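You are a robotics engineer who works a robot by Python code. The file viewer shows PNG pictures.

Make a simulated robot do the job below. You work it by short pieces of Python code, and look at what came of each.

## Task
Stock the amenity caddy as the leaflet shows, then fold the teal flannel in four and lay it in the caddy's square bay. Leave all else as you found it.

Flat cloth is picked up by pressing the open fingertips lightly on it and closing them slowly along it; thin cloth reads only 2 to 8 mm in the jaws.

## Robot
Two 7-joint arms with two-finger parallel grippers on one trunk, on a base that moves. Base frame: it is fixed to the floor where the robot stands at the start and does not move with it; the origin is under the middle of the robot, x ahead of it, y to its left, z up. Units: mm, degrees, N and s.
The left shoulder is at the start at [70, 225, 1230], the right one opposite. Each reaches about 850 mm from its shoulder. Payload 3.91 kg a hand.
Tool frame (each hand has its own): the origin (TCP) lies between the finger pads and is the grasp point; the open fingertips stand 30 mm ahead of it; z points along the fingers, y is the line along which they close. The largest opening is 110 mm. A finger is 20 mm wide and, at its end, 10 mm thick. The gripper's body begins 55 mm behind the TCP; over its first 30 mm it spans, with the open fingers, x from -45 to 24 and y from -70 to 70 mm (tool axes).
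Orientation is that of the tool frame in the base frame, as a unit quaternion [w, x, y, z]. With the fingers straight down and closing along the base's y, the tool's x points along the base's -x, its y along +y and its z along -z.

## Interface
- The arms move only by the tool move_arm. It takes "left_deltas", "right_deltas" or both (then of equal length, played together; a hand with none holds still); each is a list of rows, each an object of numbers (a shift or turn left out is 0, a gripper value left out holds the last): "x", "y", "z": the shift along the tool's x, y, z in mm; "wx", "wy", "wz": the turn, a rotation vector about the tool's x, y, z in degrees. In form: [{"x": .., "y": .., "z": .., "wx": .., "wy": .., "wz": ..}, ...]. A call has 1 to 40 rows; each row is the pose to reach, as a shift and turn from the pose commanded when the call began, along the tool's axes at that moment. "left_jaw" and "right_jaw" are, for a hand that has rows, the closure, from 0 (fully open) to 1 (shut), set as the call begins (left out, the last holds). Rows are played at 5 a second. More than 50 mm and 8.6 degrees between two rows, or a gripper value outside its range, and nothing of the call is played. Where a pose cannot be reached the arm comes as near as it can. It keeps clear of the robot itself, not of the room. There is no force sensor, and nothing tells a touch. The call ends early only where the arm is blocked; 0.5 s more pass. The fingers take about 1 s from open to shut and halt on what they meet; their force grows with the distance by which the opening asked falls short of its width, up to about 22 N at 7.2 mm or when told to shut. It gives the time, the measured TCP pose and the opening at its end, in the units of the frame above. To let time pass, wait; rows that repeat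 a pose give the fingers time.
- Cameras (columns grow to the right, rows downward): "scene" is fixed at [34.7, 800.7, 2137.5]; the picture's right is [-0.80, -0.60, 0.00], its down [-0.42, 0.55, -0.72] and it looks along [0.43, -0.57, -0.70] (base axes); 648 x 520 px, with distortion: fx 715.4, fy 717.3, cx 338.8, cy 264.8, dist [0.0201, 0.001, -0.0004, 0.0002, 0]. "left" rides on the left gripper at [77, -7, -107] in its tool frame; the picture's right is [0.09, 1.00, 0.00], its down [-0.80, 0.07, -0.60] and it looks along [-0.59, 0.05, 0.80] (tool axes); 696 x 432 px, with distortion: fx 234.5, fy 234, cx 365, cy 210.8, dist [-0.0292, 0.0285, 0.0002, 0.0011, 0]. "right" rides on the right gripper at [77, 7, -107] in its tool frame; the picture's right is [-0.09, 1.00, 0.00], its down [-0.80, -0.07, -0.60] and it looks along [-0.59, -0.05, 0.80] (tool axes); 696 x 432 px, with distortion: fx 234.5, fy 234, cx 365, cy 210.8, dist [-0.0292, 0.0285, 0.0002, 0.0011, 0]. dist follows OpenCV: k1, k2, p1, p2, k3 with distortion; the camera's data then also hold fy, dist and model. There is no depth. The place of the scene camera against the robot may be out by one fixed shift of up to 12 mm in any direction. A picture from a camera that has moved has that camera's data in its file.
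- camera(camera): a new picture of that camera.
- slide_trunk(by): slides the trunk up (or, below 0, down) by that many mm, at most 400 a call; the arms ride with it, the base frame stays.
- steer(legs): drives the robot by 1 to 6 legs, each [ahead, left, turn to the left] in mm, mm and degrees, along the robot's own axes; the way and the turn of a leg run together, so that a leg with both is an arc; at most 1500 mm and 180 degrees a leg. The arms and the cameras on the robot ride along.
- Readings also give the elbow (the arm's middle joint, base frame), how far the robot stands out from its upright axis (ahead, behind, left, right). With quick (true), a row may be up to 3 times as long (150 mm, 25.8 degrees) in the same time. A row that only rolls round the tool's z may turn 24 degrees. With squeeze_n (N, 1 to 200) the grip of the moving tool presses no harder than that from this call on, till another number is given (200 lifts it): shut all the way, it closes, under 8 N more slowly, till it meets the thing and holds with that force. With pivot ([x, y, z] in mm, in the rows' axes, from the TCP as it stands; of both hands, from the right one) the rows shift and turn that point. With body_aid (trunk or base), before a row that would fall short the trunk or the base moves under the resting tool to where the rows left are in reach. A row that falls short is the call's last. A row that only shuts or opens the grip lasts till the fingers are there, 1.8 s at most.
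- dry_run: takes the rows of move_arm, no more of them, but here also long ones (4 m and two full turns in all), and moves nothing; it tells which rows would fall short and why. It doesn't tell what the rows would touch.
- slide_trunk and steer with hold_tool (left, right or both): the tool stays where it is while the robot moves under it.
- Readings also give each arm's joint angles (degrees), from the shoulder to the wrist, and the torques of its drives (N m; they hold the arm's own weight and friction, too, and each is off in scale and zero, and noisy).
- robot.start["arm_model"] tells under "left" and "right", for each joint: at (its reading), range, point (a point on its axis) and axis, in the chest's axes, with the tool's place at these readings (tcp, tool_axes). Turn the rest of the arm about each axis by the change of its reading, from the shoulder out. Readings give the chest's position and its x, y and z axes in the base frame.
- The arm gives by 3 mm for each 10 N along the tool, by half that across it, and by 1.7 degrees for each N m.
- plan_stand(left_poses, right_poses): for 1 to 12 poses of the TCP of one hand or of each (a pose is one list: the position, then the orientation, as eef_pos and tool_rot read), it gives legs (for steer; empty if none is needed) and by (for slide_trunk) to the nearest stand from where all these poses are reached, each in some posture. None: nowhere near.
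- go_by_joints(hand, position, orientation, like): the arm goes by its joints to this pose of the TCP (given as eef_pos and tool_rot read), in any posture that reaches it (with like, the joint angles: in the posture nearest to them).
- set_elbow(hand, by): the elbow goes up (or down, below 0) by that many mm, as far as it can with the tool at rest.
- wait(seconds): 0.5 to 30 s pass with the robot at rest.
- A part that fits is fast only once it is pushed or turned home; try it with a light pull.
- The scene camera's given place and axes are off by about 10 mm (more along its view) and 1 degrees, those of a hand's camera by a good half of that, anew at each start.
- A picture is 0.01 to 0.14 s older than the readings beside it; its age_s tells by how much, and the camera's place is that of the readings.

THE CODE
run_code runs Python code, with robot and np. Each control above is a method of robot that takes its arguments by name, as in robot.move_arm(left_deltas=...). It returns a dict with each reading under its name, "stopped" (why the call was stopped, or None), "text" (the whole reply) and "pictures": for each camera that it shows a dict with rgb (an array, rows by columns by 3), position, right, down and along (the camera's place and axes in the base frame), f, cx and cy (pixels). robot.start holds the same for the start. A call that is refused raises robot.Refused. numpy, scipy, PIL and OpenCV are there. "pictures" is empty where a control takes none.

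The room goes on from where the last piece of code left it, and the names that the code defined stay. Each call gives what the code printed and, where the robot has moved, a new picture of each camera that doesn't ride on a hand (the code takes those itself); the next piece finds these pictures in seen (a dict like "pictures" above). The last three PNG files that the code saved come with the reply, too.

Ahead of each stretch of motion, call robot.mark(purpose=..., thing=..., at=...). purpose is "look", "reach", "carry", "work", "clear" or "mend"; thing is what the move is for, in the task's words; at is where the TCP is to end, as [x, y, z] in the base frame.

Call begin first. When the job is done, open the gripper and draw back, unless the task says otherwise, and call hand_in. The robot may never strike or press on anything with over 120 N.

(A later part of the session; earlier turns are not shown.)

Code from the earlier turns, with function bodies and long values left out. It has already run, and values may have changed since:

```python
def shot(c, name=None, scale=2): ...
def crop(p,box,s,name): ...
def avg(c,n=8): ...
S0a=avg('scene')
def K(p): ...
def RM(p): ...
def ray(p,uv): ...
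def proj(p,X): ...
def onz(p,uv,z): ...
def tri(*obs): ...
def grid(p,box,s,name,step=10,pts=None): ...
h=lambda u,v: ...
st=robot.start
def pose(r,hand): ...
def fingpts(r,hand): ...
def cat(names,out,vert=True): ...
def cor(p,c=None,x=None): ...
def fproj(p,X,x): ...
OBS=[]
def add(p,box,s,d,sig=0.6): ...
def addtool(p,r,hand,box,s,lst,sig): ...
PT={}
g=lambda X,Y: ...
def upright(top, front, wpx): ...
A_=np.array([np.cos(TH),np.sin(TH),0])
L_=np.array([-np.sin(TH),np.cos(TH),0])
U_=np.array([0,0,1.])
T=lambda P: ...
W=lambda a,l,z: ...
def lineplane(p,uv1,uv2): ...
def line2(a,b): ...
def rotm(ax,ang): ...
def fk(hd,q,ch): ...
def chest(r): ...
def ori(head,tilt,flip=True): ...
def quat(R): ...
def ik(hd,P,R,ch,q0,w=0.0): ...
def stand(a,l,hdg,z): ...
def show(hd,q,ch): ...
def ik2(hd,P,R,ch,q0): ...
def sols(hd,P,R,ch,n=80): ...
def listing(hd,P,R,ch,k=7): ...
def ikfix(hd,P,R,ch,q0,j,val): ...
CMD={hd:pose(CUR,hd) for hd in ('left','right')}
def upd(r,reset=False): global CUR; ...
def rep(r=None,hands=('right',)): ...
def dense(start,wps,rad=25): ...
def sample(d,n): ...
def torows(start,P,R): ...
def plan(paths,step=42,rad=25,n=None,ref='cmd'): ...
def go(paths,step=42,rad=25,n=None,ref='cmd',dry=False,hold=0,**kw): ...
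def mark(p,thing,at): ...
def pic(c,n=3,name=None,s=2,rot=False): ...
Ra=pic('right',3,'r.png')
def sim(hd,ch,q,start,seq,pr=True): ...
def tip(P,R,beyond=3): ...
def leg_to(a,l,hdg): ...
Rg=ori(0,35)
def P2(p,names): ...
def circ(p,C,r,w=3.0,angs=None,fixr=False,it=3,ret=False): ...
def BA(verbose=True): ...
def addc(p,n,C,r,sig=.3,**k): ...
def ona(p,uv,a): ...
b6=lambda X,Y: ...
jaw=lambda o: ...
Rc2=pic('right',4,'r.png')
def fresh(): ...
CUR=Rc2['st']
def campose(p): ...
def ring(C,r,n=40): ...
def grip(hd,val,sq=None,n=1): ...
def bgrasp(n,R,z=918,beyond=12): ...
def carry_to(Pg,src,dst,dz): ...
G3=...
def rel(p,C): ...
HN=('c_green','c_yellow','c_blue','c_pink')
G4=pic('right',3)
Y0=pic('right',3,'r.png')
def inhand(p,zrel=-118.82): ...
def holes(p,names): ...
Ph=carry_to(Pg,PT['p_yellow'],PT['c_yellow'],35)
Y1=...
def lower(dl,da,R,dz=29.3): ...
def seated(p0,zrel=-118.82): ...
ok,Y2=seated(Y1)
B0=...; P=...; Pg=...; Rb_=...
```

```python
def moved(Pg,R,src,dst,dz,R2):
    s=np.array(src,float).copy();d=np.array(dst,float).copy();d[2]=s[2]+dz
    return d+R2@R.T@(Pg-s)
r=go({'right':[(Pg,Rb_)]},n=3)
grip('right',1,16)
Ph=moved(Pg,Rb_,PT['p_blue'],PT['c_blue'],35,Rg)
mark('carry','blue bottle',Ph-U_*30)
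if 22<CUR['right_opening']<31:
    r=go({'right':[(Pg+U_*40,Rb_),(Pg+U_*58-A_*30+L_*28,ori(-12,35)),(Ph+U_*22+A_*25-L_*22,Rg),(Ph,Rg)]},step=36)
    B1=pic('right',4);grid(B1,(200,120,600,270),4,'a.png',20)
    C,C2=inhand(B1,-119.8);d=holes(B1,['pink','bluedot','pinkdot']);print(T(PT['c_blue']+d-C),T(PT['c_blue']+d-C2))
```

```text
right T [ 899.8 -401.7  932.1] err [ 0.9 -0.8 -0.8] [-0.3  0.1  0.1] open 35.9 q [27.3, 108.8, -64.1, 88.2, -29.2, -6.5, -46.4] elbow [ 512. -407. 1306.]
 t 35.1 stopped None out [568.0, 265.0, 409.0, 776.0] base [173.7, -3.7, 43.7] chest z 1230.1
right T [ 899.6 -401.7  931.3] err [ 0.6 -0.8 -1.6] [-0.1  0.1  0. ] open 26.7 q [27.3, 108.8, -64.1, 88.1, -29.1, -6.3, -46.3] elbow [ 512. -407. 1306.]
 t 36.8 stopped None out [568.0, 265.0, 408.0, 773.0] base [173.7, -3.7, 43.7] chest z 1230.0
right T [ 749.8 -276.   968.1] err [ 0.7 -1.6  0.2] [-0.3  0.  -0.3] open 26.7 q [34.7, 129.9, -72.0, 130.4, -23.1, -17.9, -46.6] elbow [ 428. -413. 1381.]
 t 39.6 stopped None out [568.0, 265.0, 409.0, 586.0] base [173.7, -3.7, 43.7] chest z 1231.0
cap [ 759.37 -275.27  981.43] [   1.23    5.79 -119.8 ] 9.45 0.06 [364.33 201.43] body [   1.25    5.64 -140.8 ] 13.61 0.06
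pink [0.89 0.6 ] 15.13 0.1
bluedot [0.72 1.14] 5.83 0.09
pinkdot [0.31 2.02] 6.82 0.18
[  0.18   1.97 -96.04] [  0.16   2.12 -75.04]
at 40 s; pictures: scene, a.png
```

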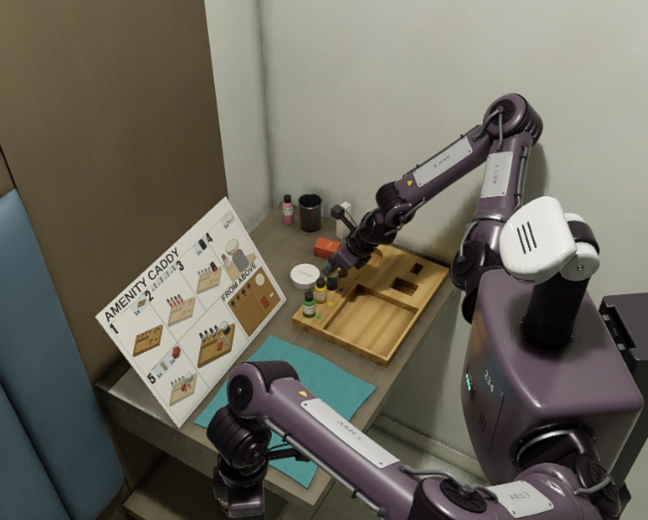

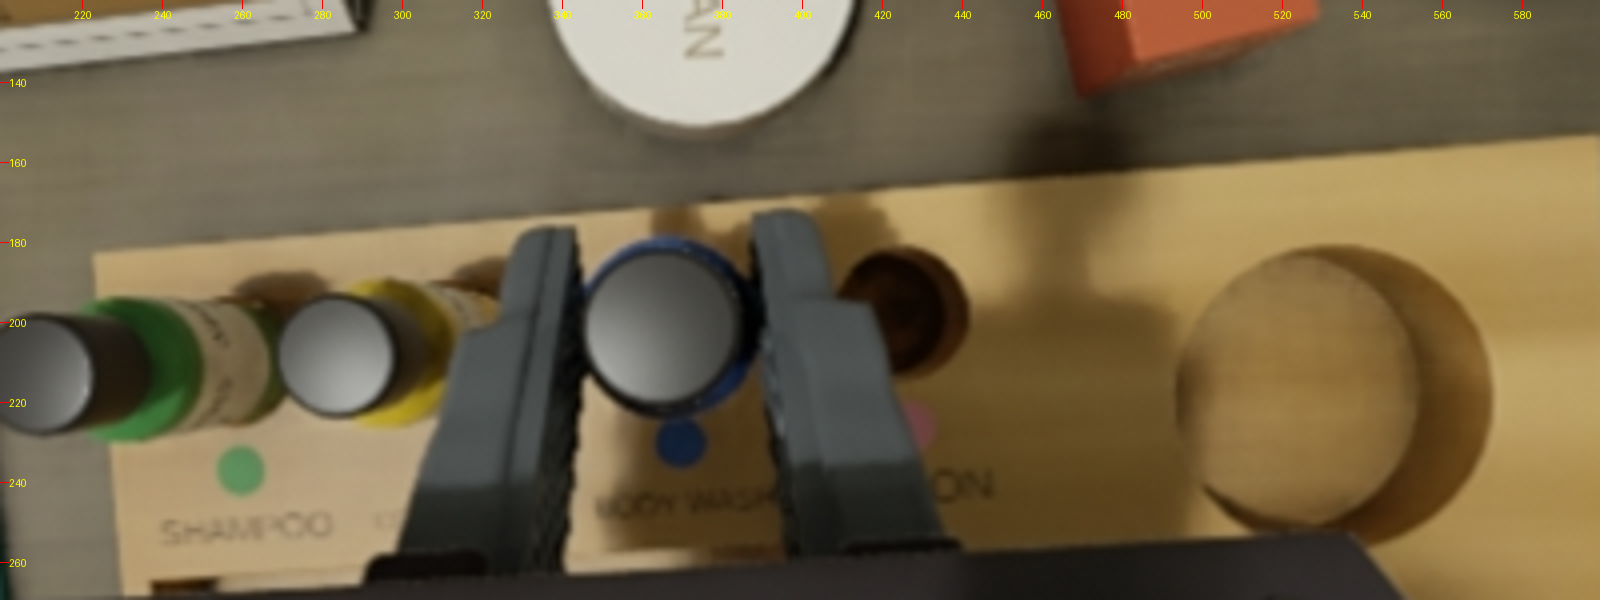

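```python
lower(1.7,.1,Rg)
ok,B2=seated(B1,-119.8)
Ci,ri,e,_=circ(B0,PT['m_top'],29,w=2.5);print('tumbler inner',T(Ci),ri,e)
Co,ro,e,_=circ(B0,PT['m_top'],32.5,w=1.5);print('outer',T(Co),ro,e)
print('pink',T(circ(B0,PT['p_pink'],9.8,w=2.5)[0]),'cam',T(cor(B0)['position']))
addc(B0,'m_top',PT['m_top'],29,.3);addc(B0,'p_pink',PT['p_pink'],9.8,.4);addc(B0,'p_blue',PT['p_blue'],9.6,.4)
addc(Y0,'p_pink',PT['p_pink'],9.8,.4);addc(Y0,'p_blue',PT['p_blue'],9.6,.4);addc(Y0,'p_yellow',PT['p_yellow'],9.6,.4)
for p,ns in ((G3,HN[1:]),(G4,HN[2:]),(Y1,HN[3:])):
    for n in ns: addc(p,n,PT[n],15.1,.3,w=2)
    addc(p,'d_top',PT['d_top'],36.6,.3) if p is G3 else None
addc(B1,'c_well',PT['c_well'],34,.3,angs=np.arange(-140,30,5));addc(B1,'c_pink',PT['c_pink'],15.1,.4,w=2,angs=np.arange(-170,60,6))
add(G3,(0,0),2,dict(s_fl=(1218,103),s_fr=(1346,63),s_nr=(1367,217),s_nl=(1243,251),t_sfl=(1146,151),t_snl=(1171,270),t_leaf=(790,238),f_fr=(574,312),f_fl=(25,341)),.6)
sd=BA()
for n in PT:
    if n[:2] in('m_','d_','s_','k_') or n in('p_pink','c_pink','c_well'):print(n,T(PT[n]).round(1),sd[n].round(1))
```

```text
right T [ 750.  -272.8  938.3] err [ 0.8 -0.1 -0.3] [-0.3  0.  -0.3] open 26.7 q [33.0, 125.0, -75.0, 128.3, -19.4, -21.7, -48.5] elbow [ 450. -416. 1366.]
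 t 41.0 stopped None out [568.0, 265.0, 409.0, 584.0] base [173.7, -3.7, 43.7] chest z 1231.0
cap px [364.33 201.43] [364.33 201.35] r 9.446607905829655 9.457866952170086 ok True
tumbler inner [ 941.79 -470.27  944.  ] 28.577733015156106 0.06405163097948474
outer [ 941.68 -470.16  944.  ] 32.666994265010075 0.14181825835756712
pink [1001.69 -452.03  945.41] cam [ 907.37 -408.49 1106.62]
right m_top [ 941.8 -470.3  944. ] D 57.2 res 0.06
right p_pink [1001.7 -452.   945.4] D 20.0 res 0.07
right p_blue [ 909.6 -402.6  945.4] D 21.5 res 0.22
right p_pink [1001.  -453.1  945.4] D 20.3 res 0.06
right p_blue [ 907.8 -404.2  945.4] D 20.5 res 0.20
right p_yellow [ 937.1 -284.5  945.4] D 21.3 res 0.20
right c_yellow [ 758.9 -223.   885.4] D 30.1 res 0.16
right c_blue [ 758.9 -274.7  885.4] D 30.3 res 0.09
right c_pink [ 758.9 -326.6  885.4] D 30.4 res 0.08
right d_top [ 843.4 -287.   875.1] D 73.0 res 0.09
right c_blue [ 758.8 -273.2  885.4] D 30.6 res 0.07
right c_pink [ 758.8 -325.4  885.4] D 30.5 res 0.07
right c_pink [ 759.5 -326.2  885.4] D 30.5 res 0.09
right c_well [ 733.6 -419.9  885.4] D 69.5 res 0.07
right c_pink [ 759.6 -326.   885.4] D 30.3 res 0.10
{'scene': array([ 0.57, -8.33,  2.58, -0.12, -0.33,  0.2 ]), 'left': array([ 0.17, -1.23, 12.21, -0.21, -0.06,  0.11]), 'right': array([-1.52, -4.95, -0.5 ,  0.25, -0.21,  0.37])} {'c': (885.3, 0.9), 'd': (875.0, 1.1), 'f': (863.0, 1.0), 'k': (956.7, 1.4), 'm': (943.2, 1.5), 'p': (946.3, 1.1), 's': (890.8, 1.2), 't': (859.7, 1.2)} rms 0.5596776016209158
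c_pink [ 759.4 -326.6  885.3] [0.5 0.5]
c_well [ 733.4 -420.8  885.3] [0.6 0.7]
k_fl [ 857.6 -465.7  956.7] [0.9 1.1]
k_fr [ 851.5 -501.4  956.7] [0.9 1.3]
k_nl [ 838.4 -462.9  956.7] [0.8 1.1]
k_nr [ 832.5 -498.3  956.7] [0.8 1.3]
d_top [ 844.1 -286.7  875. ] [0.6 0.6]
m_top [ 941.2 -470.3  943.2] [0.8 0.9]
p_pink [1000.5 -451.2  946.3] [0.8 0.7]
s_fl [ 869.4 -370.1  890.8] [0.7 0.8]
s_fr [ 875.8 -409.8  890.8] [0.8 1. ]
s_nl [ 809.9 -379.8  890.8] [0.8 1. ]
s_nr [ 817.3 -419.7  890.8] [0.7 1.1]
at 41 s; pictures: scene
```

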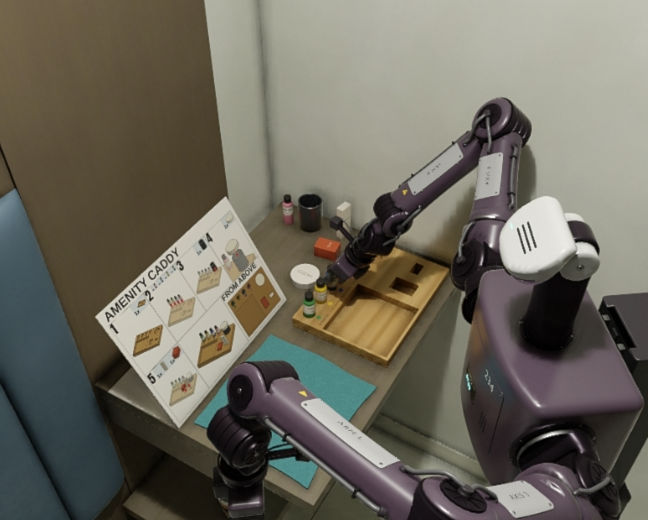

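```python
def boxpts(x,y,z,st_=2.):
    g=[np.linspace(a,b,max(2,int(abs(b-a)/st_)+1)) for a,b in (x,y,z)];return np.array(np.meshgrid(*g)).reshape(3,-1).T
def handpts(o):
    f=[]
    for s in (-1,1):
        f+=[boxpts((-10,10),(s*o/2,s*(o/2+10)),(5,30)),boxpts((-10,10),(s*o/2,s*(o/2+19)),(-55,5),3)]
    return np.vstack(f),boxpts((-45,24),(-70,70),(-85,-55),8),np.vstack([boxpts((55,100),(-20,35),(-130,-90),8),boxpts((-50,50),(-50,50),(-200,-85),20)])
def cyl(X,C,r,top):
    dr=np.linalg.norm(X[:,:2]-C[:2],axis=1)-r;dz=X[:,2]-top
    return np.where((dr<0)&(dz<0),np.maximum(dr,dz),np.hypot(np.maximum(dr,0),np.maximum(dz,0))).min()
def capgrasp(C,R,z,fw):
    f=R[:,2].copy();f[2]=0;f/=np.linalg.norm(f);return np.array([C[0],C[1],z])+f*fw-R[:,2]*30
ch=chest(CUR);q0=np.array(CUR['right_joint angles'])
F,B,Cm=handpts(29)
for tl in (25,30,35):
  for hd_ in (-20,-28,-35,-60):
    R=ori(hd_,tl);P=capgrasp(PT['p_pink'],R,935.5,3.5);X=[P+x@R.T for x in (F,B,Cm)]
    q,e=ik('right',P,R,ch,[30,87,-41,51,-50,-12,-66])
    print(tl,hd_,'tumbler %.1f %.1f'%(cyl(X[0],PT['m_top'],32.7,944),cyl(X[1],PT['m_top'],32.7,944)),'wall',[round((x@L_).min()+519,1) for x in X],'low',X[0][:,2].min().round(1),round(e),show('right',q,ch))
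```

```text
25 -20 tumbler 6.8 49.5 wall [np.float64(35.6), np.float64(5.6), np.float64(20.0)] low 931.3 0 q [  60.   72.  -34.   22.  -64.  -26. -101.] marg 20 elbow [ 609. -331. 1195.] w5 [ 873. -440. 1193.] w6 [ 916. -421. 1135.]
25 -28 tumbler 4.8 49.5 wall [np.float64(37.2), np.float64(11.0), np.float64(16.5)] low 931.3 0 q [ 60.  71. -32.  23. -63. -32. -94.] marg 21 elbow [ 610. -328. 1192.] w5 [ 877. -431. 1191.] w6 [ 921. -409. 1135.]
25 -35 tumbler 3.4 49.6 wall [np.float64(39.2), np.float64(16.5), np.float64(14.2)] low 931.3 0 q [ 60.  70. -30.  22. -62. -37. -89.] marg 20 elbow [ 614. -322. 1190.] w5 [ 881. -423. 1189.] w6 [ 927. -400. 1135.]
25 -60 tumbler 3.7 56.6 wall [np.float64(44.6), np.float64(42.0), np.float64(12.7)] low 931.3 0 q [ 72.  62. -29.   8. -50. -56. -82.] marg 6 elbow [ 636. -283. 1202.] w5 [ 898. -396. 1177.] w6 [ 956. -374. 1135.]
30 -20 tumbler 5.3 42.6 wall [np.float64(36.4), np.float64(8.2), np.float64(24.4)] low 930.5 0 q [ 43.  80. -35.  40. -59. -15. -84.] marg 25 elbow [ 581. -366. 1196.] w5 [ 861. -422. 1190.] w6 [ 900. -415. 1126.]
30 -28 tumbler 3.5 42.7 wall [np.float64(38.3), np.float64(14.5), np.float64(22.7)] low 930.5 0 q [ 44.  78. -34.  39. -60. -23. -79.] marg 24 elbow [ 586. -359. 1191.] w5 [ 867. -413. 1189.] w6 [ 906. -401. 1126.]
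30 -35 tumbler 2.3 43.3 wall [np.float64(40.5), np.float64(20.9), np.float64(21.8)] low 930.5 0 q [ 47.  76. -32.  37. -61. -30. -75.] marg 23 elbow [ 593. -351. 1186.] w5 [ 873. -406. 1187.] w6 [ 913. -390. 1126.]
30 -60 tumbler 3.7 53.0 wall [np.float64(45.0), np.float64(48.5), np.float64(24.2)] low 930.5 0 q [ 62.  65. -31.  21. -57. -53. -67.] marg 19 elbow [ 625. -302. 1184.] w5 [ 898. -384. 1177.] w6 [ 947. -359. 1126.]
35 -20 tumbler 3.9 35.3 wall [np.float64(37.2), np.float64(10.7), np.float64(28.1)] low 929.8 0 q [ 31.  88. -40.  52. -49.  -9. -71.] marg 35 elbow [ 562. -387. 1217.] w5 [ 844. -406. 1179.] w6 [ 885. -409. 1116.]
35 -28 tumbler 2.1 35.8 wall [np.float64(39.4), np.float64(18.0), np.float64(29.1)] low 929.8 0 q [ 35.  85. -38.  51. -53. -17. -67.] marg 31 elbow [ 569. -380. 1206.] w5 [ 853. -396. 1179.] w6 [ 892. -394. 1116.]
35 -35 tumbler 1.4 37.3 wall [np.float64(41.0), np.float64(25.1), np.float64(29.6)] low 929.8 0 q [ 38.  81. -36.  48. -56. -25. -64.] marg 28 elbow [ 576. -371. 1196.] w5 [ 861. -388. 1179.] w6 [ 900. -381. 1116.]
35 -60 tumbler 3.7 49.7 wall [np.float64(45.4), np.float64(54.9), np.float64(35.9)] low 929.8 0 q [ 55.  68. -32.  31. -58. -52. -58.] marg 26 elbow [ 614. -317. 1174.] w5 [ 895. -369. 1171.] w6 [ 939. -345. 1116.]
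at 41 s; pictures: none, as the robot has not moved
```

```python
P=CMD['right'][0].copy();mark('clear','blue bottle',P+U_*60)
grip('right',jaw(36))
Rp=ori(-22,30);Pg=capgrasp(PT['p_pink'],Rp,935.8,3.5)
mark('reach','pink bottle',Pg)
path={'right':[(P+U_*70,Rg),(Pg+U_*48-A_*45+L_*38,Rp),(Pg+U_*30,Rp)]}
d=go(path,step=42,rad=16,dry=True)
if 'every row' in d['text']:
    r=go(path,step=42,rad=16)
    K0=pic('right',3,'r.png')
    C=circ(K0,PT['p_pink'],9.8,w=2.5)[0];print(T(C),T(PT['p_pink']),Rp[:,1]@(C-cor(K0)['position']))
    print('tumbler',T(circ(K0,PT['m_top'],28.6,w=2.5,angs=np.arange(-120,30,5))[0]))
```

```text
right T [ 750.1 -272.4  938.2] err [ 0.9  0.3 -0.4] [-0.2  0.2  0.2] open 36.0 q [32.9, 125.1, -75.1, 128.2, -19.0, -21.3, -49.1] elbow [ 450. -415. 1365.]
 t 41.7 stopped None out [568.0, 265.0, 409.0, 584.0] base [173.7, -3.7, 43.7] chest z 1231.0
11 rows: every row is in reach
right T [ 991.1 -445.9  990.8] err [ 1.2  1.1 -1. ] [-0.2 -0.   0.3] open 36.0 q [35.7, 80.0, -17.1, 41.6, -64.4, -24.6, -86.8] elbow [ 577. -368. 1195.]
 t 45.1 stopped None out [568.0, 265.0, 409.0, 863.0] base [173.7, -3.7, 43.7] chest z 1230.2
[ 999.38 -451.19  946.31] [1000.53 -451.25  946.31] -3.1791977010655548
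tumbler [ 940.95 -472.82  943.16]
at 45 s; pictures: scene, r.png
```

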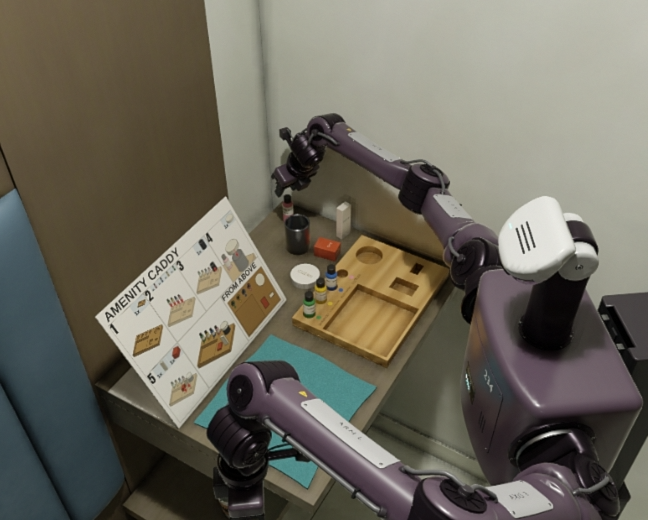

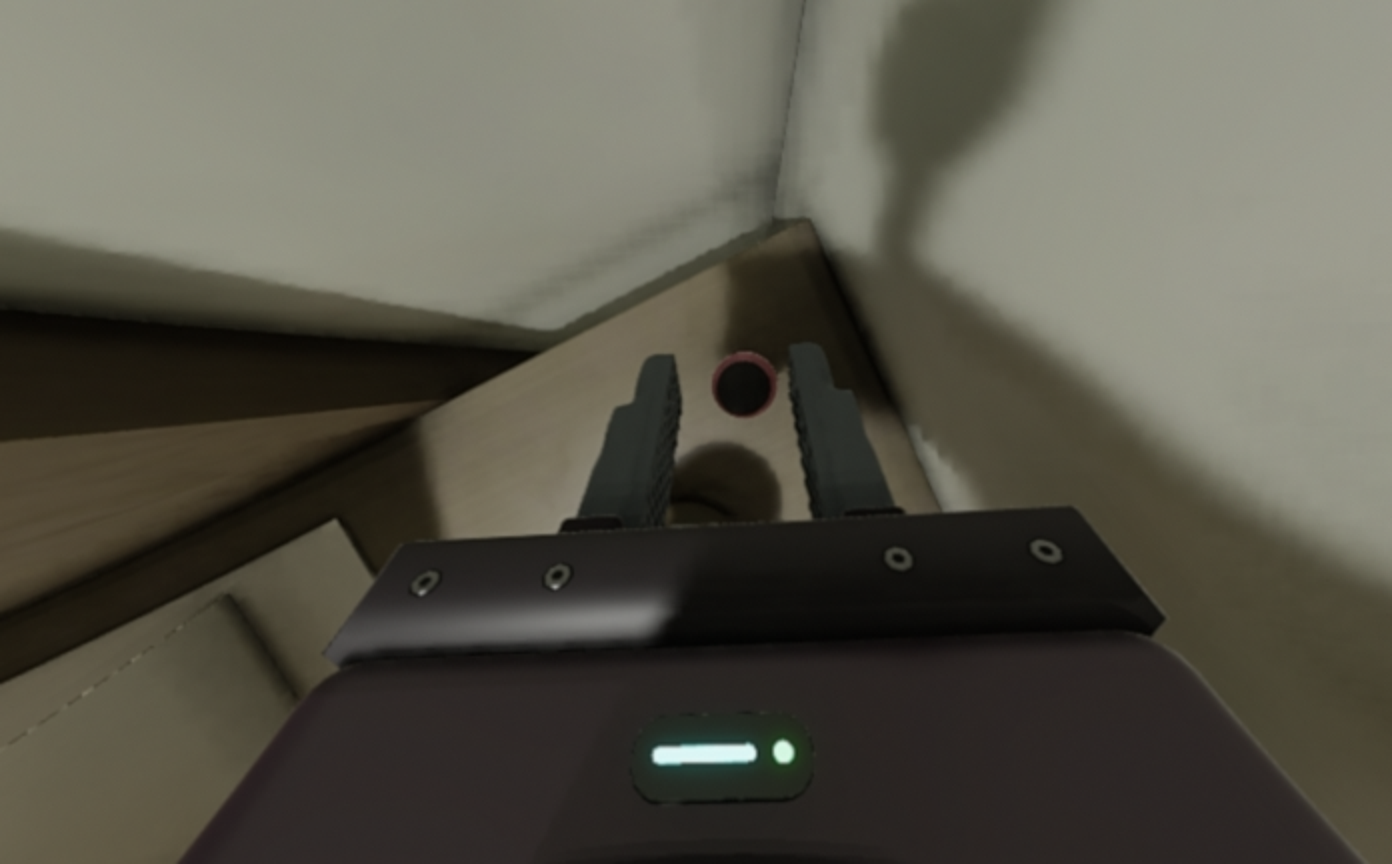

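```python
S=pic('scene',6)
pts=proj(cor(S),np.vstack([ring(PT['m_top'],32.5),ring(PT['d_top'],36.6),ring(PT['p_pink'],10,12)]+[PT[n] for n in PT if n[:2] in('k_','s_')or n in('c_fl','c_fr','c_nl','c_nr')]))
grid(S,(255,170,455,370),7,'a.png',20,pts)
print(T(onz(cor(S),(297,222),943.2)))
grid(K0,(280,130,480,280),6,'b.png',20)
```

```text
[ 922.96 -378.61  943.2 ]
at 45 s; pictures: a.png, b.png
```

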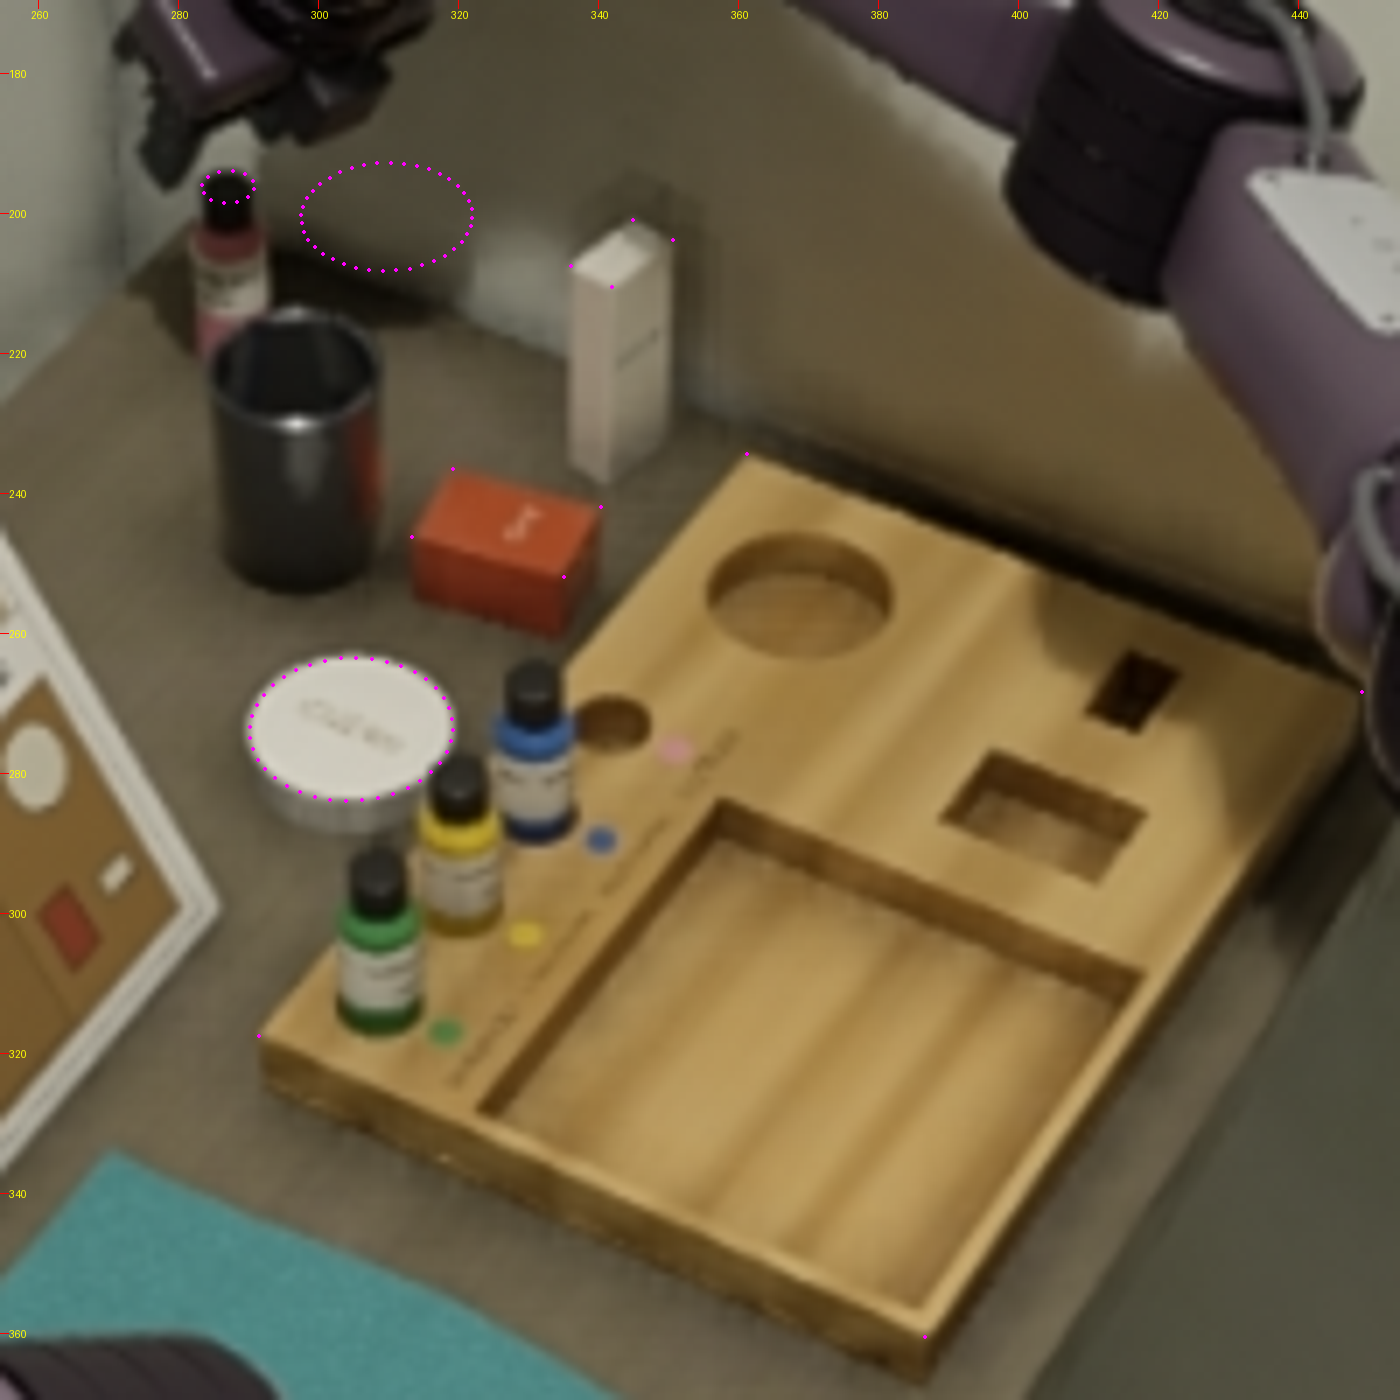

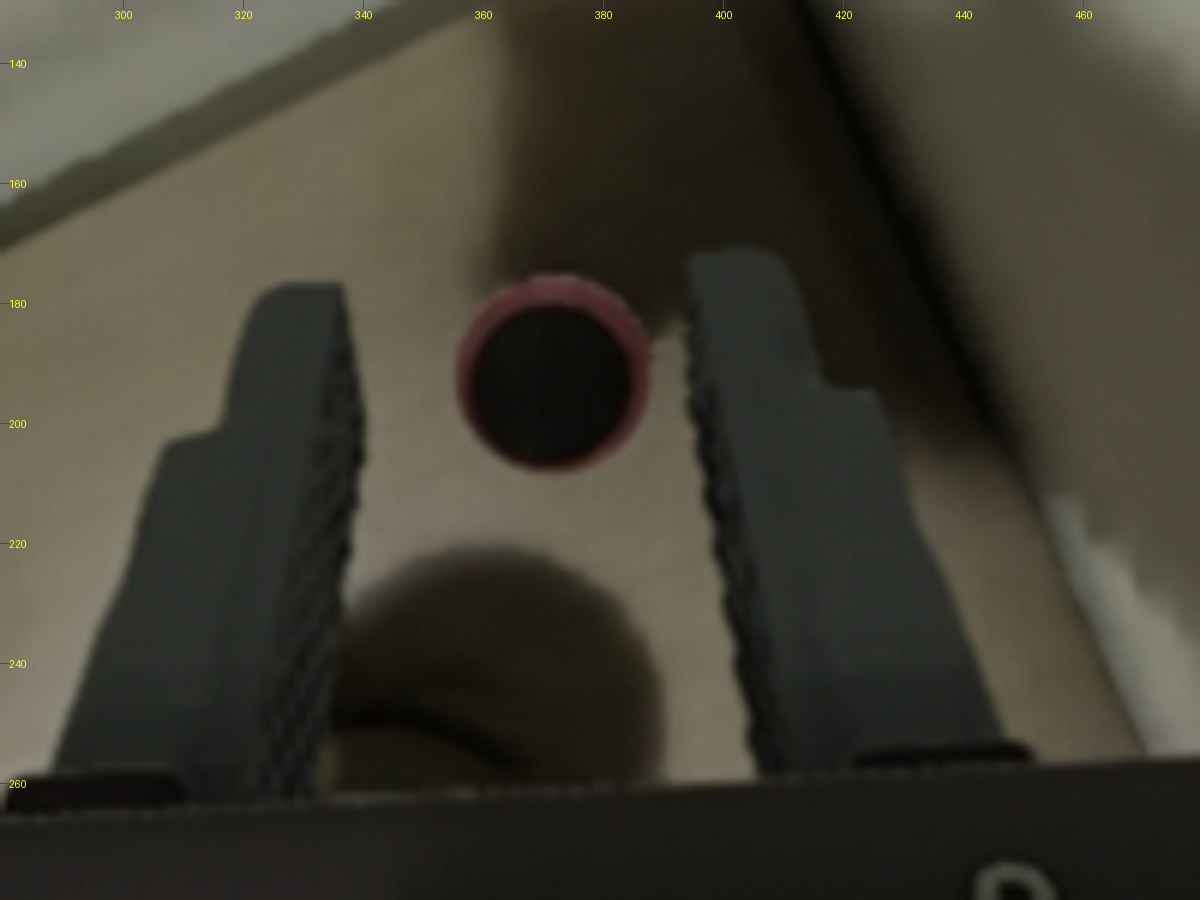

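```python
Cm2=circ(S,onz(cor(S),(297,222),943.2),31,w=2)[0];print(T(Cm2))
OBS[:]=[(o[0],'m_old',*o[2:]) if isinstance(o[1],str) and o[1]=='m_top' else o for o in OBS];PT['m_old']=PT['m_top'];PT['m_top']=Cm2
Rp2=ori(-28,30);Pg=bgrasp('p_pink',Rp2,919,13)+Rp[:,1]*2.6
F,B,Cm=handpts(36);X=[Pg+x@Rp2.T for x in (F,B,Cm)]
print('tumbler',[round(cyl(x,Cm2,32.7,944),1) for x in X],'wall',[round((x@L_).min()+519,1) for x in X])
mark('reach','pink bottle',Pg)
r=go({'right':[(Pg+U_*38,Rp2),(Pg,Rp2)]},n=5,rad=8)
K1=pic('right',3);grid(K1,(280,130,480,280),5,'a.png',20)
C=circ(K1,PT['p_pink'],9.5,w=3.5)[0];print(T(C),Rp2[:,1]@(C-cor(K1)['position']))
```

```text
[ 924.59 -377.8   943.2 ]
tumbler [np.float64(37.4), np.float64(14.9), np.float64(38.3)] wall [np.float64(31.4), np.float64(10.7), np.float64(18.9)]
right T [ 992.4 -449.4  932.6] err [ 0.3  0.3 -1.1] [-0.1  0.1  0.2] open 36.0 q [33.3, 75.3, -19.0, 37.6, -57.3, -25.8, -84.1] elbow [ 584. -354. 1174.]
 t 46.6 stopped None out [568.0, 265.0, 409.0, 865.0] base [173.7, -3.7, 43.7] chest z 1230.2
[ 999.59 -451.94  946.31] -5.511613371220171
at 47 s; pictures: scene, a.png
```

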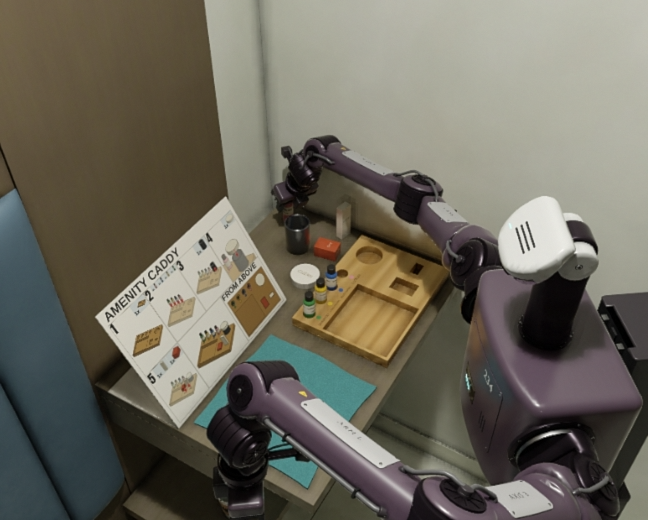

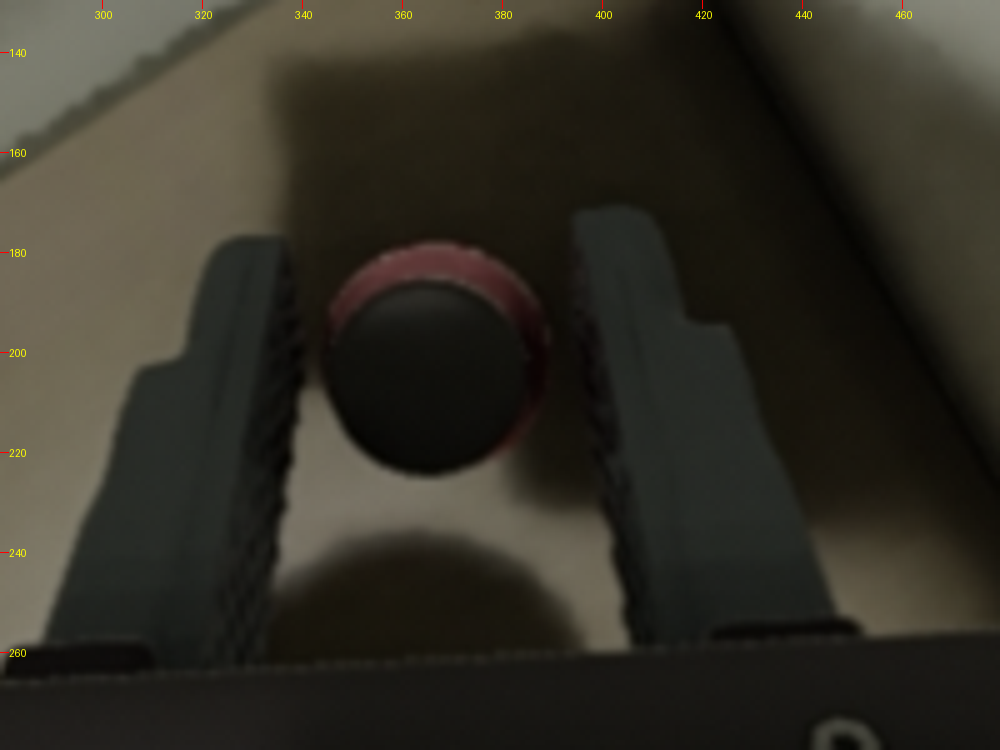

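```python
zrelK=946.3-cor(K1)['position'][2]
grip('right',1,16)
Rg3=ori(0,30);src=Pg+Rp2[:,2]*17
Ph=moved(Pg,Rp2,src,PT['c_pink'],35,Rg3)
mark('carry','pink bottle',Ph-U_*30)
wp=[(Pg+U_*70+L_*6,Rp2),(Pg+U_*106-A_*25+L_*22,Rp2),(W(865,-362,1038),ori(-14,30)),(Ph+U_*40+A_*20-L_*6,Rg3),(Ph,Rg3)]
sim('right',chest(CUR),np.array(CUR['right_joint angles']),CMD['right'],[('w',*w) for w in wp])
d=go({'right':wp},step=38,dry=True,rad=18)
if 22<CUR['right_opening']<31 and 'every row' in d['text']:
    r=go({'right':wp},step=38,rad=18)
    K2=pic('right',4,'r.png');grid(K2,(200,120,600,270),4,'a.png',20)
    C,C2=inhand(K2,zrelK);d=holes(K2,['pinkdot','yellowdot','greendot']);print(T(PT['c_pink']+d-C),T(PT['c_pink']+d-C2))
    print(T(circ(K2,PT['c_well'],34,w=2.5,angs=np.arange(-110,110,5))[0]-PT['c_well']))
```

```text
right T [ 992.  -450.2  933.6] err [-0.1 -0.6 -0.1] [-0.3 -0.1  0.3] open 27.0 q [32.7, 75.5, -19.0, 38.1, -57.2, -25.6, -83.6] elbow [ 582. -356. 1172.]
 t 48.0 stopped None out [568.0, 265.0, 409.0, 863.0] base [173.7, -3.7, 43.7] chest z 1230.2
w        e 0 minl -358 q [ 44.  77. -18.  39. -66. -34. -85.] marg 18 elbow [ 588. -358. 1189.] w5 [ 864. -423. 1224.] w6 [ 908. -399. 1168.]
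w        e 0 minl -382 q [ 34.  85. -16.  53. -73. -28. -70.] marg 11 elbow [ 568. -382. 1213.] w5 [ 848. -402. 1268.] w6 [ 883. -383. 1204.]
w        e 0 minl -420 q [ 35. 118. -52.  98. -51.  -1. -44.] marg 29 elbow [ 475. -420. 1339.] w5 [ 737. -331. 1268.] w6 [ 773. -339. 1203.]
w        e 0 minl -426 q [ 43. 132. -70. 120. -35.  -2. -52.] marg 15 elbow [ 403. -426. 1371.] w5 [ 640. -334. 1239.] w6 [ 676. -333. 1173.]
w        e 0 minl -428 q [ 43. 131. -78. 123. -29.  -8. -53.] marg 16 elbow [ 409. -428. 1364.] w5 [ 624. -335. 1201.] w6 [ 656. -327. 1133.]
13 rows: every row is in reach
right T [ 751.7 -327.7  968.6] err [ 0.8 -1.1 -0.1] [-0.1 -0.1  0.2] open 27.0 q [44.5, 131.3, -78.7, 123.3, -29.1, -7.3, -54.4] elbow [ 403. -427. 1364.]
 t 51.7 stopped None out [568.0, 265.0, 409.0, 632.0] base [173.7, -3.7, 43.7] chest z 1230.4
cap [ 760.58 -327.9   982.3 ] [  -9.75    5.61 -117.99] 9.55 0.2 [364.66 202.84] body [ -10.14    5.9  -138.99] 13.76 0.18
pinkdot [-2.02  0.73] 5.73 0.19
yellowdot [-1.54  1.22] 5.85 0.1
greendot [-1.63  1.36] 5.64 0.11
[ -2.85   2.49 -97.04] [ -2.45   2.2  -76.04]
[-1.27 -0.12  0.  ]
at 52 s; pictures: scene, r.png, a.png
```

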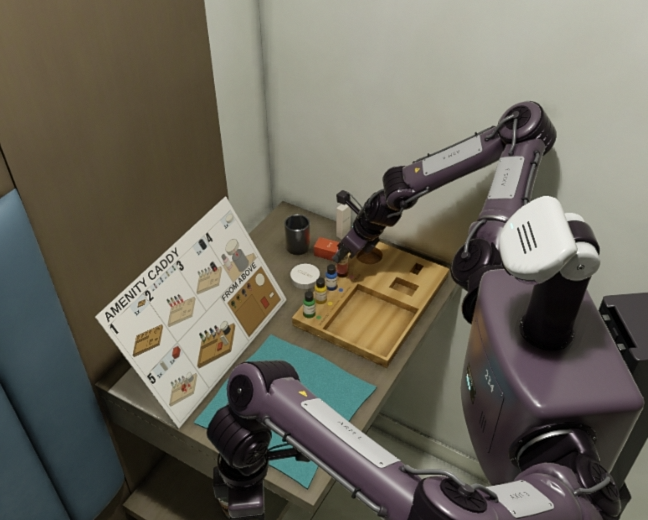

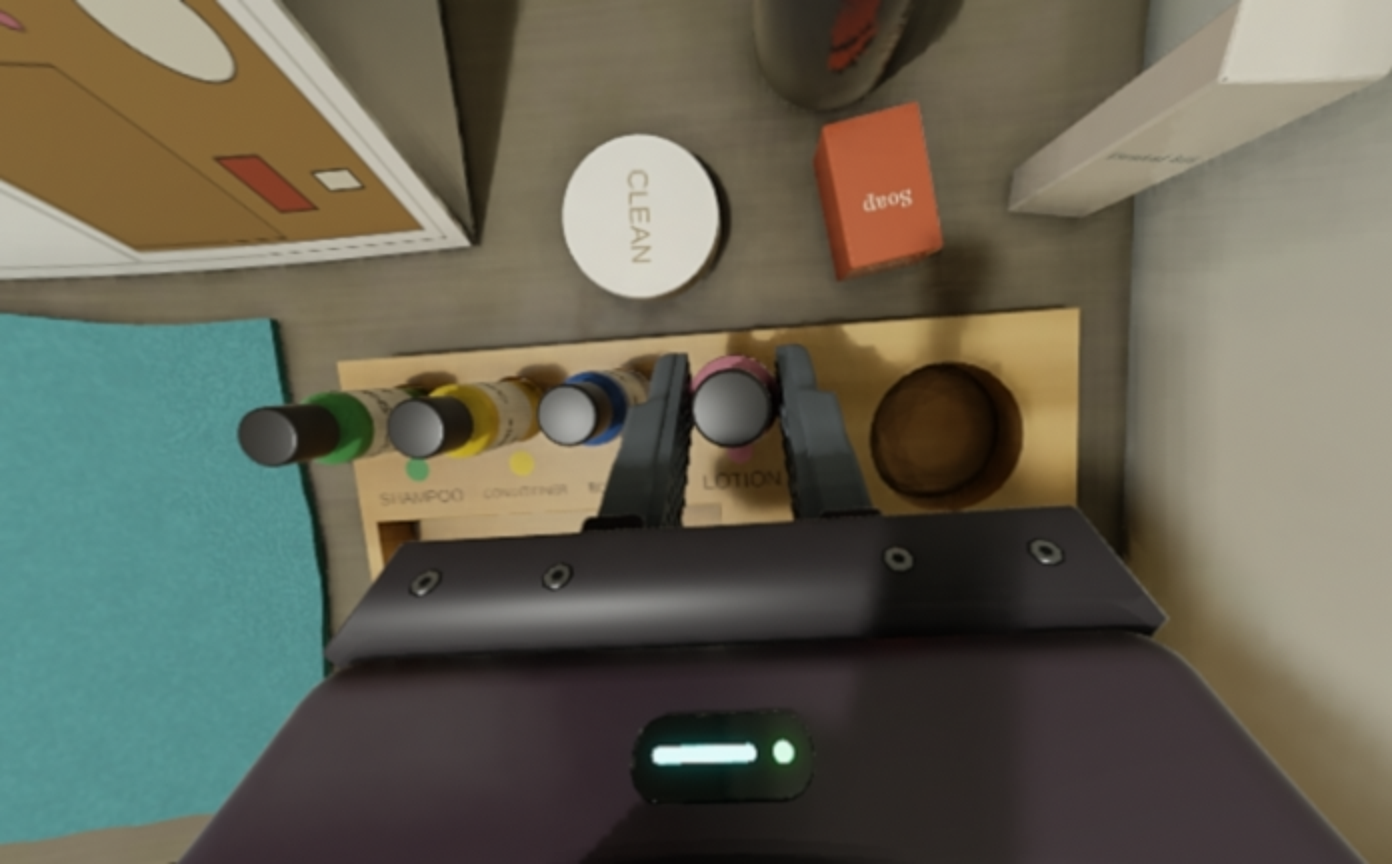

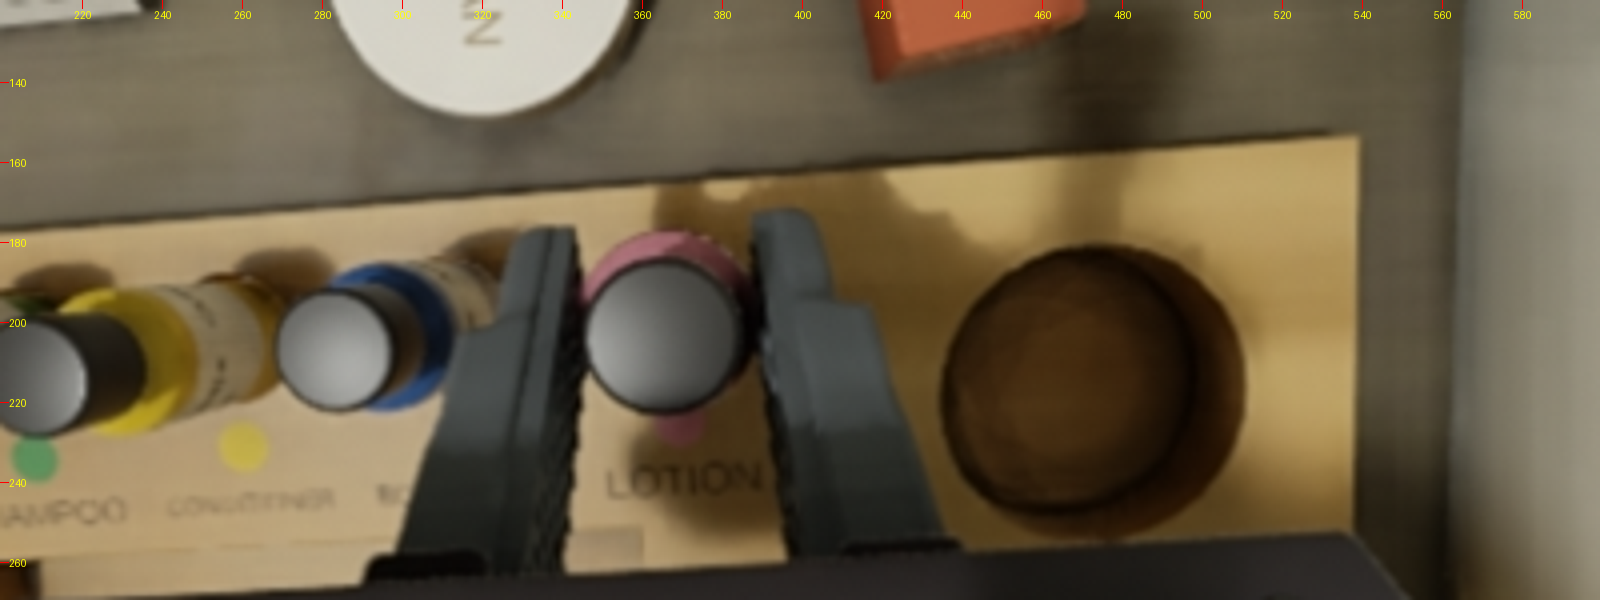

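```python
P=CMD['right'][0]+W(-2.6,1.8,0)
r=go({'right':[(P-U_*4,Rg3),(P-U_*29.5,Rg3)]},n=6,rad=2)
ok,K3=seated(K2,zrelK)
for z in (863,865,867): print(z,T(circ(B1,[*PT['c_well'][:2],z],34.3,w=2.5,angs=np.arange(-140,-40,5),fixr=True)[0]),T(circ(B1,PT['c_well'],34.3,w=2.5,angs=np.arange(-140,-40,5),fixr=True)[0]))
for z in (860,):print('tumbler base',*[ (T(c[0]),c[1],c[2]) for c in [circ(K2,[*PT['m_top'][:2],z],31,w=3,angs=np.arange(80,230,5))]])
P=CMD['right'][0]
Rm_=ori(0,30);Pm=tip(np.array([*PT['m_top'][:2],925]),Rm_,15);Pw_=moved(Pm,Rm_,PT['m_top'],PT['c_well'],5,Rm_)
Rl=ori(-10,8);Pl=tip(np.array([*PT['d_top'][:2],864]),Rl,0);Po=moved(Pl,Rl,PT['d_top'],PT['c_well'],76,Rl)
seq=[('up',P+U_*70,Rg3),('overT',Pm+U_*60,Rm_),('T',Pm,Rm_),('up',Pm+U_*50,Rm_),('overW',Pw_+U_*45,Rm_),('W',Pw_,Rm_),('up',Pw_+U_*70,Rm_),('overL',Pl+U_*110,Rl),('L',Pl,Rl),('up',Pl+U_*110,Rl),('over',Po+U_*30,Rl),('on',Po,Rl)]
q=sim('right',chest(CUR),np.array(CUR['right_joint angles']),CMD['right'],seq)
```

```text
right T [ 748.3 -325.5  939.6] err [ 0.  -0.6  0.4] [-0.1 -0.1  0.1] open 27.0 q [43.6, 127.9, -83.0, 122.2, -24.6, -10.7, -55.8] elbow [ 419. -429. 1356.]
 t 53.4 stopped None out [567.0, 265.0, 409.0, 629.0] base [173.7, -3.7, 43.7] chest z 1230.4
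cap px [364.66 202.84] [364.66 202.93] r 9.548247677307968 9.567767827496132 ok True
863 [ 733.8  -421.57  863.  ] [ 733.84 -420.78  885.27]
865 [ 733.97 -420.06  865.  ] [ 733.84 -420.78  885.27]
867 [ 734.23 -418.57  867.  ] [ 733.84 -420.78  885.27]
tumbler base (array([ 922.2, -377.1,  860. ]), np.float64(32.364516652692686), np.float64(0.22861508167127909))
up       e 0 minl -431 q [ 45. 135. -72. 125. -35.  -3. -51.] marg 12 elbow [ 386. -424. 1377.] w5 [ 618. -328. 1240.] w6 [ 653. -325. 1174.]
overT    e 0 minl -426 q [ 33. 108. -54.  82. -44.   6. -66.] marg 39 elbow [ 510. -415. 1300.] w5 [ 782. -371. 1225.] w6 [ 822. -378. 1162.]
T        e 0 minl -415 q [ 32. 103. -60.  80. -36.   4. -65.] marg 44 elbow [ 523. -411. 1280.] w5 [ 783. -373. 1166.] w6 [ 822. -378. 1103.]
up       e 0 minl -415 q [ 33. 107. -55.  82. -43.   6. -65.] marg 40 elbow [ 512. -415. 1297.] w5 [ 782. -371. 1216.] w6 [ 822. -378. 1153.]
overW    e 0 minl -426 q [ 44. 141. -87. 117. -21.   5. -64.] marg 6 elbow [ 363. -419. 1388.] w5 [ 591. -414. 1216.] w6 [ 631. -421. 1153.]
W        e 0 minl -429 q [ 46. 135. -94. 114. -16.   1. -66.] marg 12 elbow [ 384. -429. 1367.] w5 [ 593. -419. 1172.] w6 [ 631. -421. 1108.]
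up       e 0 minl -429 q [ 44. 144. -84. 118. -23.   8. -63.] marg 3 elbow [ 352. -412. 1398.] w5 [ 590. -411. 1239.] w6 [ 631. -421. 1178.]
overL    e 0 minl -413 q [  5. 109. -20.  89. -70.  13. -44.] marg 14 elbow [ 542. -386. 1322.] w5 [ 794. -266. 1262.] w6 [ 814. -281. 1192.]
L        e 0 minl -390 q [ -5.  95. -16.  84. -64.   2. -48.] marg 20 elbow [ 558. -390. 1251.] w5 [ 802. -277. 1156.] w6 [ 814. -282. 1082.]
up       e 0 minl -390 q [  5. 109. -20.  89. -70.  13. -44.] marg 14 elbow [ 542. -385. 1323.] w5 [ 794. -265. 1262.] w6 [ 814. -281. 1192.]
over     e 0 minl -410 q [ 33. 131. -68. 104. -49.  21. -52.] marg 16 elbow [ 429. -410. 1387.] w5 [ 681. -390. 1255.] w6 [ 703. -415. 1188.]
on       e 0 minl -415 q [ 34. 128. -71. 103. -47.  18. -52.] marg 19 elbow [ 439. -415. 1375.] w5 [ 682. -393. 1226.] w6 [ 703. -416. 1158.]
at 53 s; pictures: scene
```

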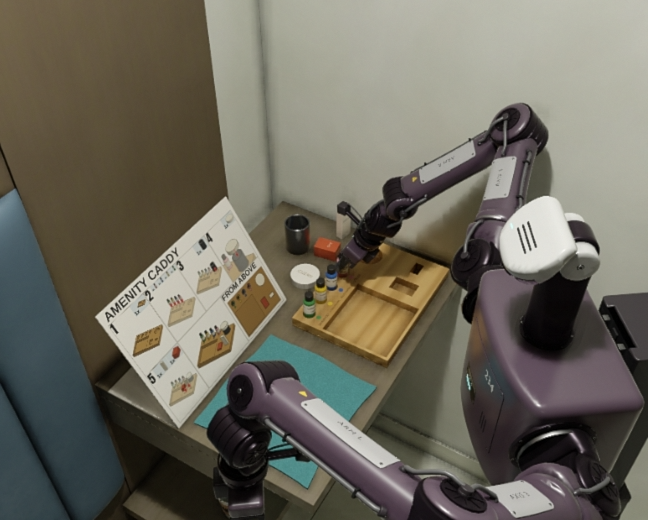

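```python
rows=[]
for p,uvs in ((Rc2,[(1110,3),(995,130)]),(Y0,[(1240,3),(1110,110)]),(B0,[(833,3),(826,50)]),(K0,[(804,3),(775,210)]),(S0a,[(519,20),(541,380)])):
    for uv in uvs:
        o,d=ray(cor(p),h(*uv));o=T(o);d=T(d);n=np.array([-d[1],d[0]]);n/=np.linalg.norm(n);rows.append((*n,n@o[:2]))
rows=np.array(rows);x=np.linalg.lstsq(rows[:,:2],rows[:,2],rcond=None)[0];print(x,rows[:,:2]@x-rows[:,2])
print('table corner',[T(onz(cor(p),h(*uv),859.7)) for p,uv in((Rc2,(1049,140)),(Y0,(1207,108)),(B0,(860,46)),(K0,(808,220)))])
for r_ in (st,Ra['st'],CUR):
    p,R,pts,ax=fk('right',r_['right_joint angles'],chest(r_));print(T(ax[3]),ax[3],r_['stands out'],r_['right_elbow'])
```

```text
[1103.53 -523.28] [ 0.31 -0.91  0.91  0.71 -1.33  0.32 -0.01  1.66  2.29 -3.96]
table corner [array([1062.79, -518.77,  859.7 ]), array([1064.46, -520.37,  859.7 ]), array([1064.7 , -520.07,  859.7 ]), array([1062.69, -519.14,  859.7 ])]
[0.01 0.78 0.62] [-0.09  0.78  0.62] [567.0, 265.0, 411.0, 464.0] [192.8, -384.2, 1451.9]
[-0.23  0.65  0.72] [-0.31  0.62  0.72] [575.0, 265.0, 410.0, 488.0] [189.1, -404.8, 1435.6]
[0.48 0.45 0.76] [0.42 0.5  0.76] [567.0, 265.0, 409.0, 629.0] [466.9, -376.6, 1355.9]
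at 53 s; pictures: none, as the robot has not moved
```

```python
P=CMD['right'][0].copy();mark('clear','pink bottle',P+U_*60)
grip('right',jaw(36))
PT['m_top']=W(923.5,-377.4,943.2)
Pm=tip(np.array([*PT['m_top'][:2],925]),Rm_,15)
mark('reach','tumbler',Pm)
r=go({'right':[(P+U_*66+A_*4,Rg3),(Pm+U_*68-A_*22,Rm_)]},step=42,rad=16)
M0=pic('right',3,'r.png')
for rr in (28.6,32.7):
    C,rr,e,_=circ(M0,PT['m_top'],rr,w=2.5);print(T(C),rr,e,Rm_[:,1]@(C-cor(M0)['position']))
```

```text
right T [ 748.2 -325.3  939.5] err [-0.  -0.4  0.3] [-0.1  0.   0.2] open 36.1 q [43.6, 127.9, -82.9, 122.2, -24.8, -10.7, -55.7] elbow [ 419. -429. 1356.]
 t 54.2 stopped None out [568.0, 265.0, 409.0, 629.0] base [173.7, -3.7, 43.7] chest z 1230.4
right T [ 895.9 -378.1 1006. ] err [ 1.9 -0.7  0. ] [-0.1  0.   0.1] open 36.1 q [35.0, 114.0, -58.5, 88.9, -41.2, 7.2, -62.3] elbow [ 488. -419. 1320.]
 t 56.3 stopped None out [567.0, 265.0, 409.0, 759.0] base [173.7, -3.7, 43.7] chest z 1230.4
[ 922.53 -377.67  943.2 ] 29.031446595435757 0.08481869045538915 -6.863795065206544
[ 922.56 -377.83  943.2 ] 33.105858729665094 0.09382781006031138 -6.696176347616481
at 56 s; pictures: scene, r.png
```

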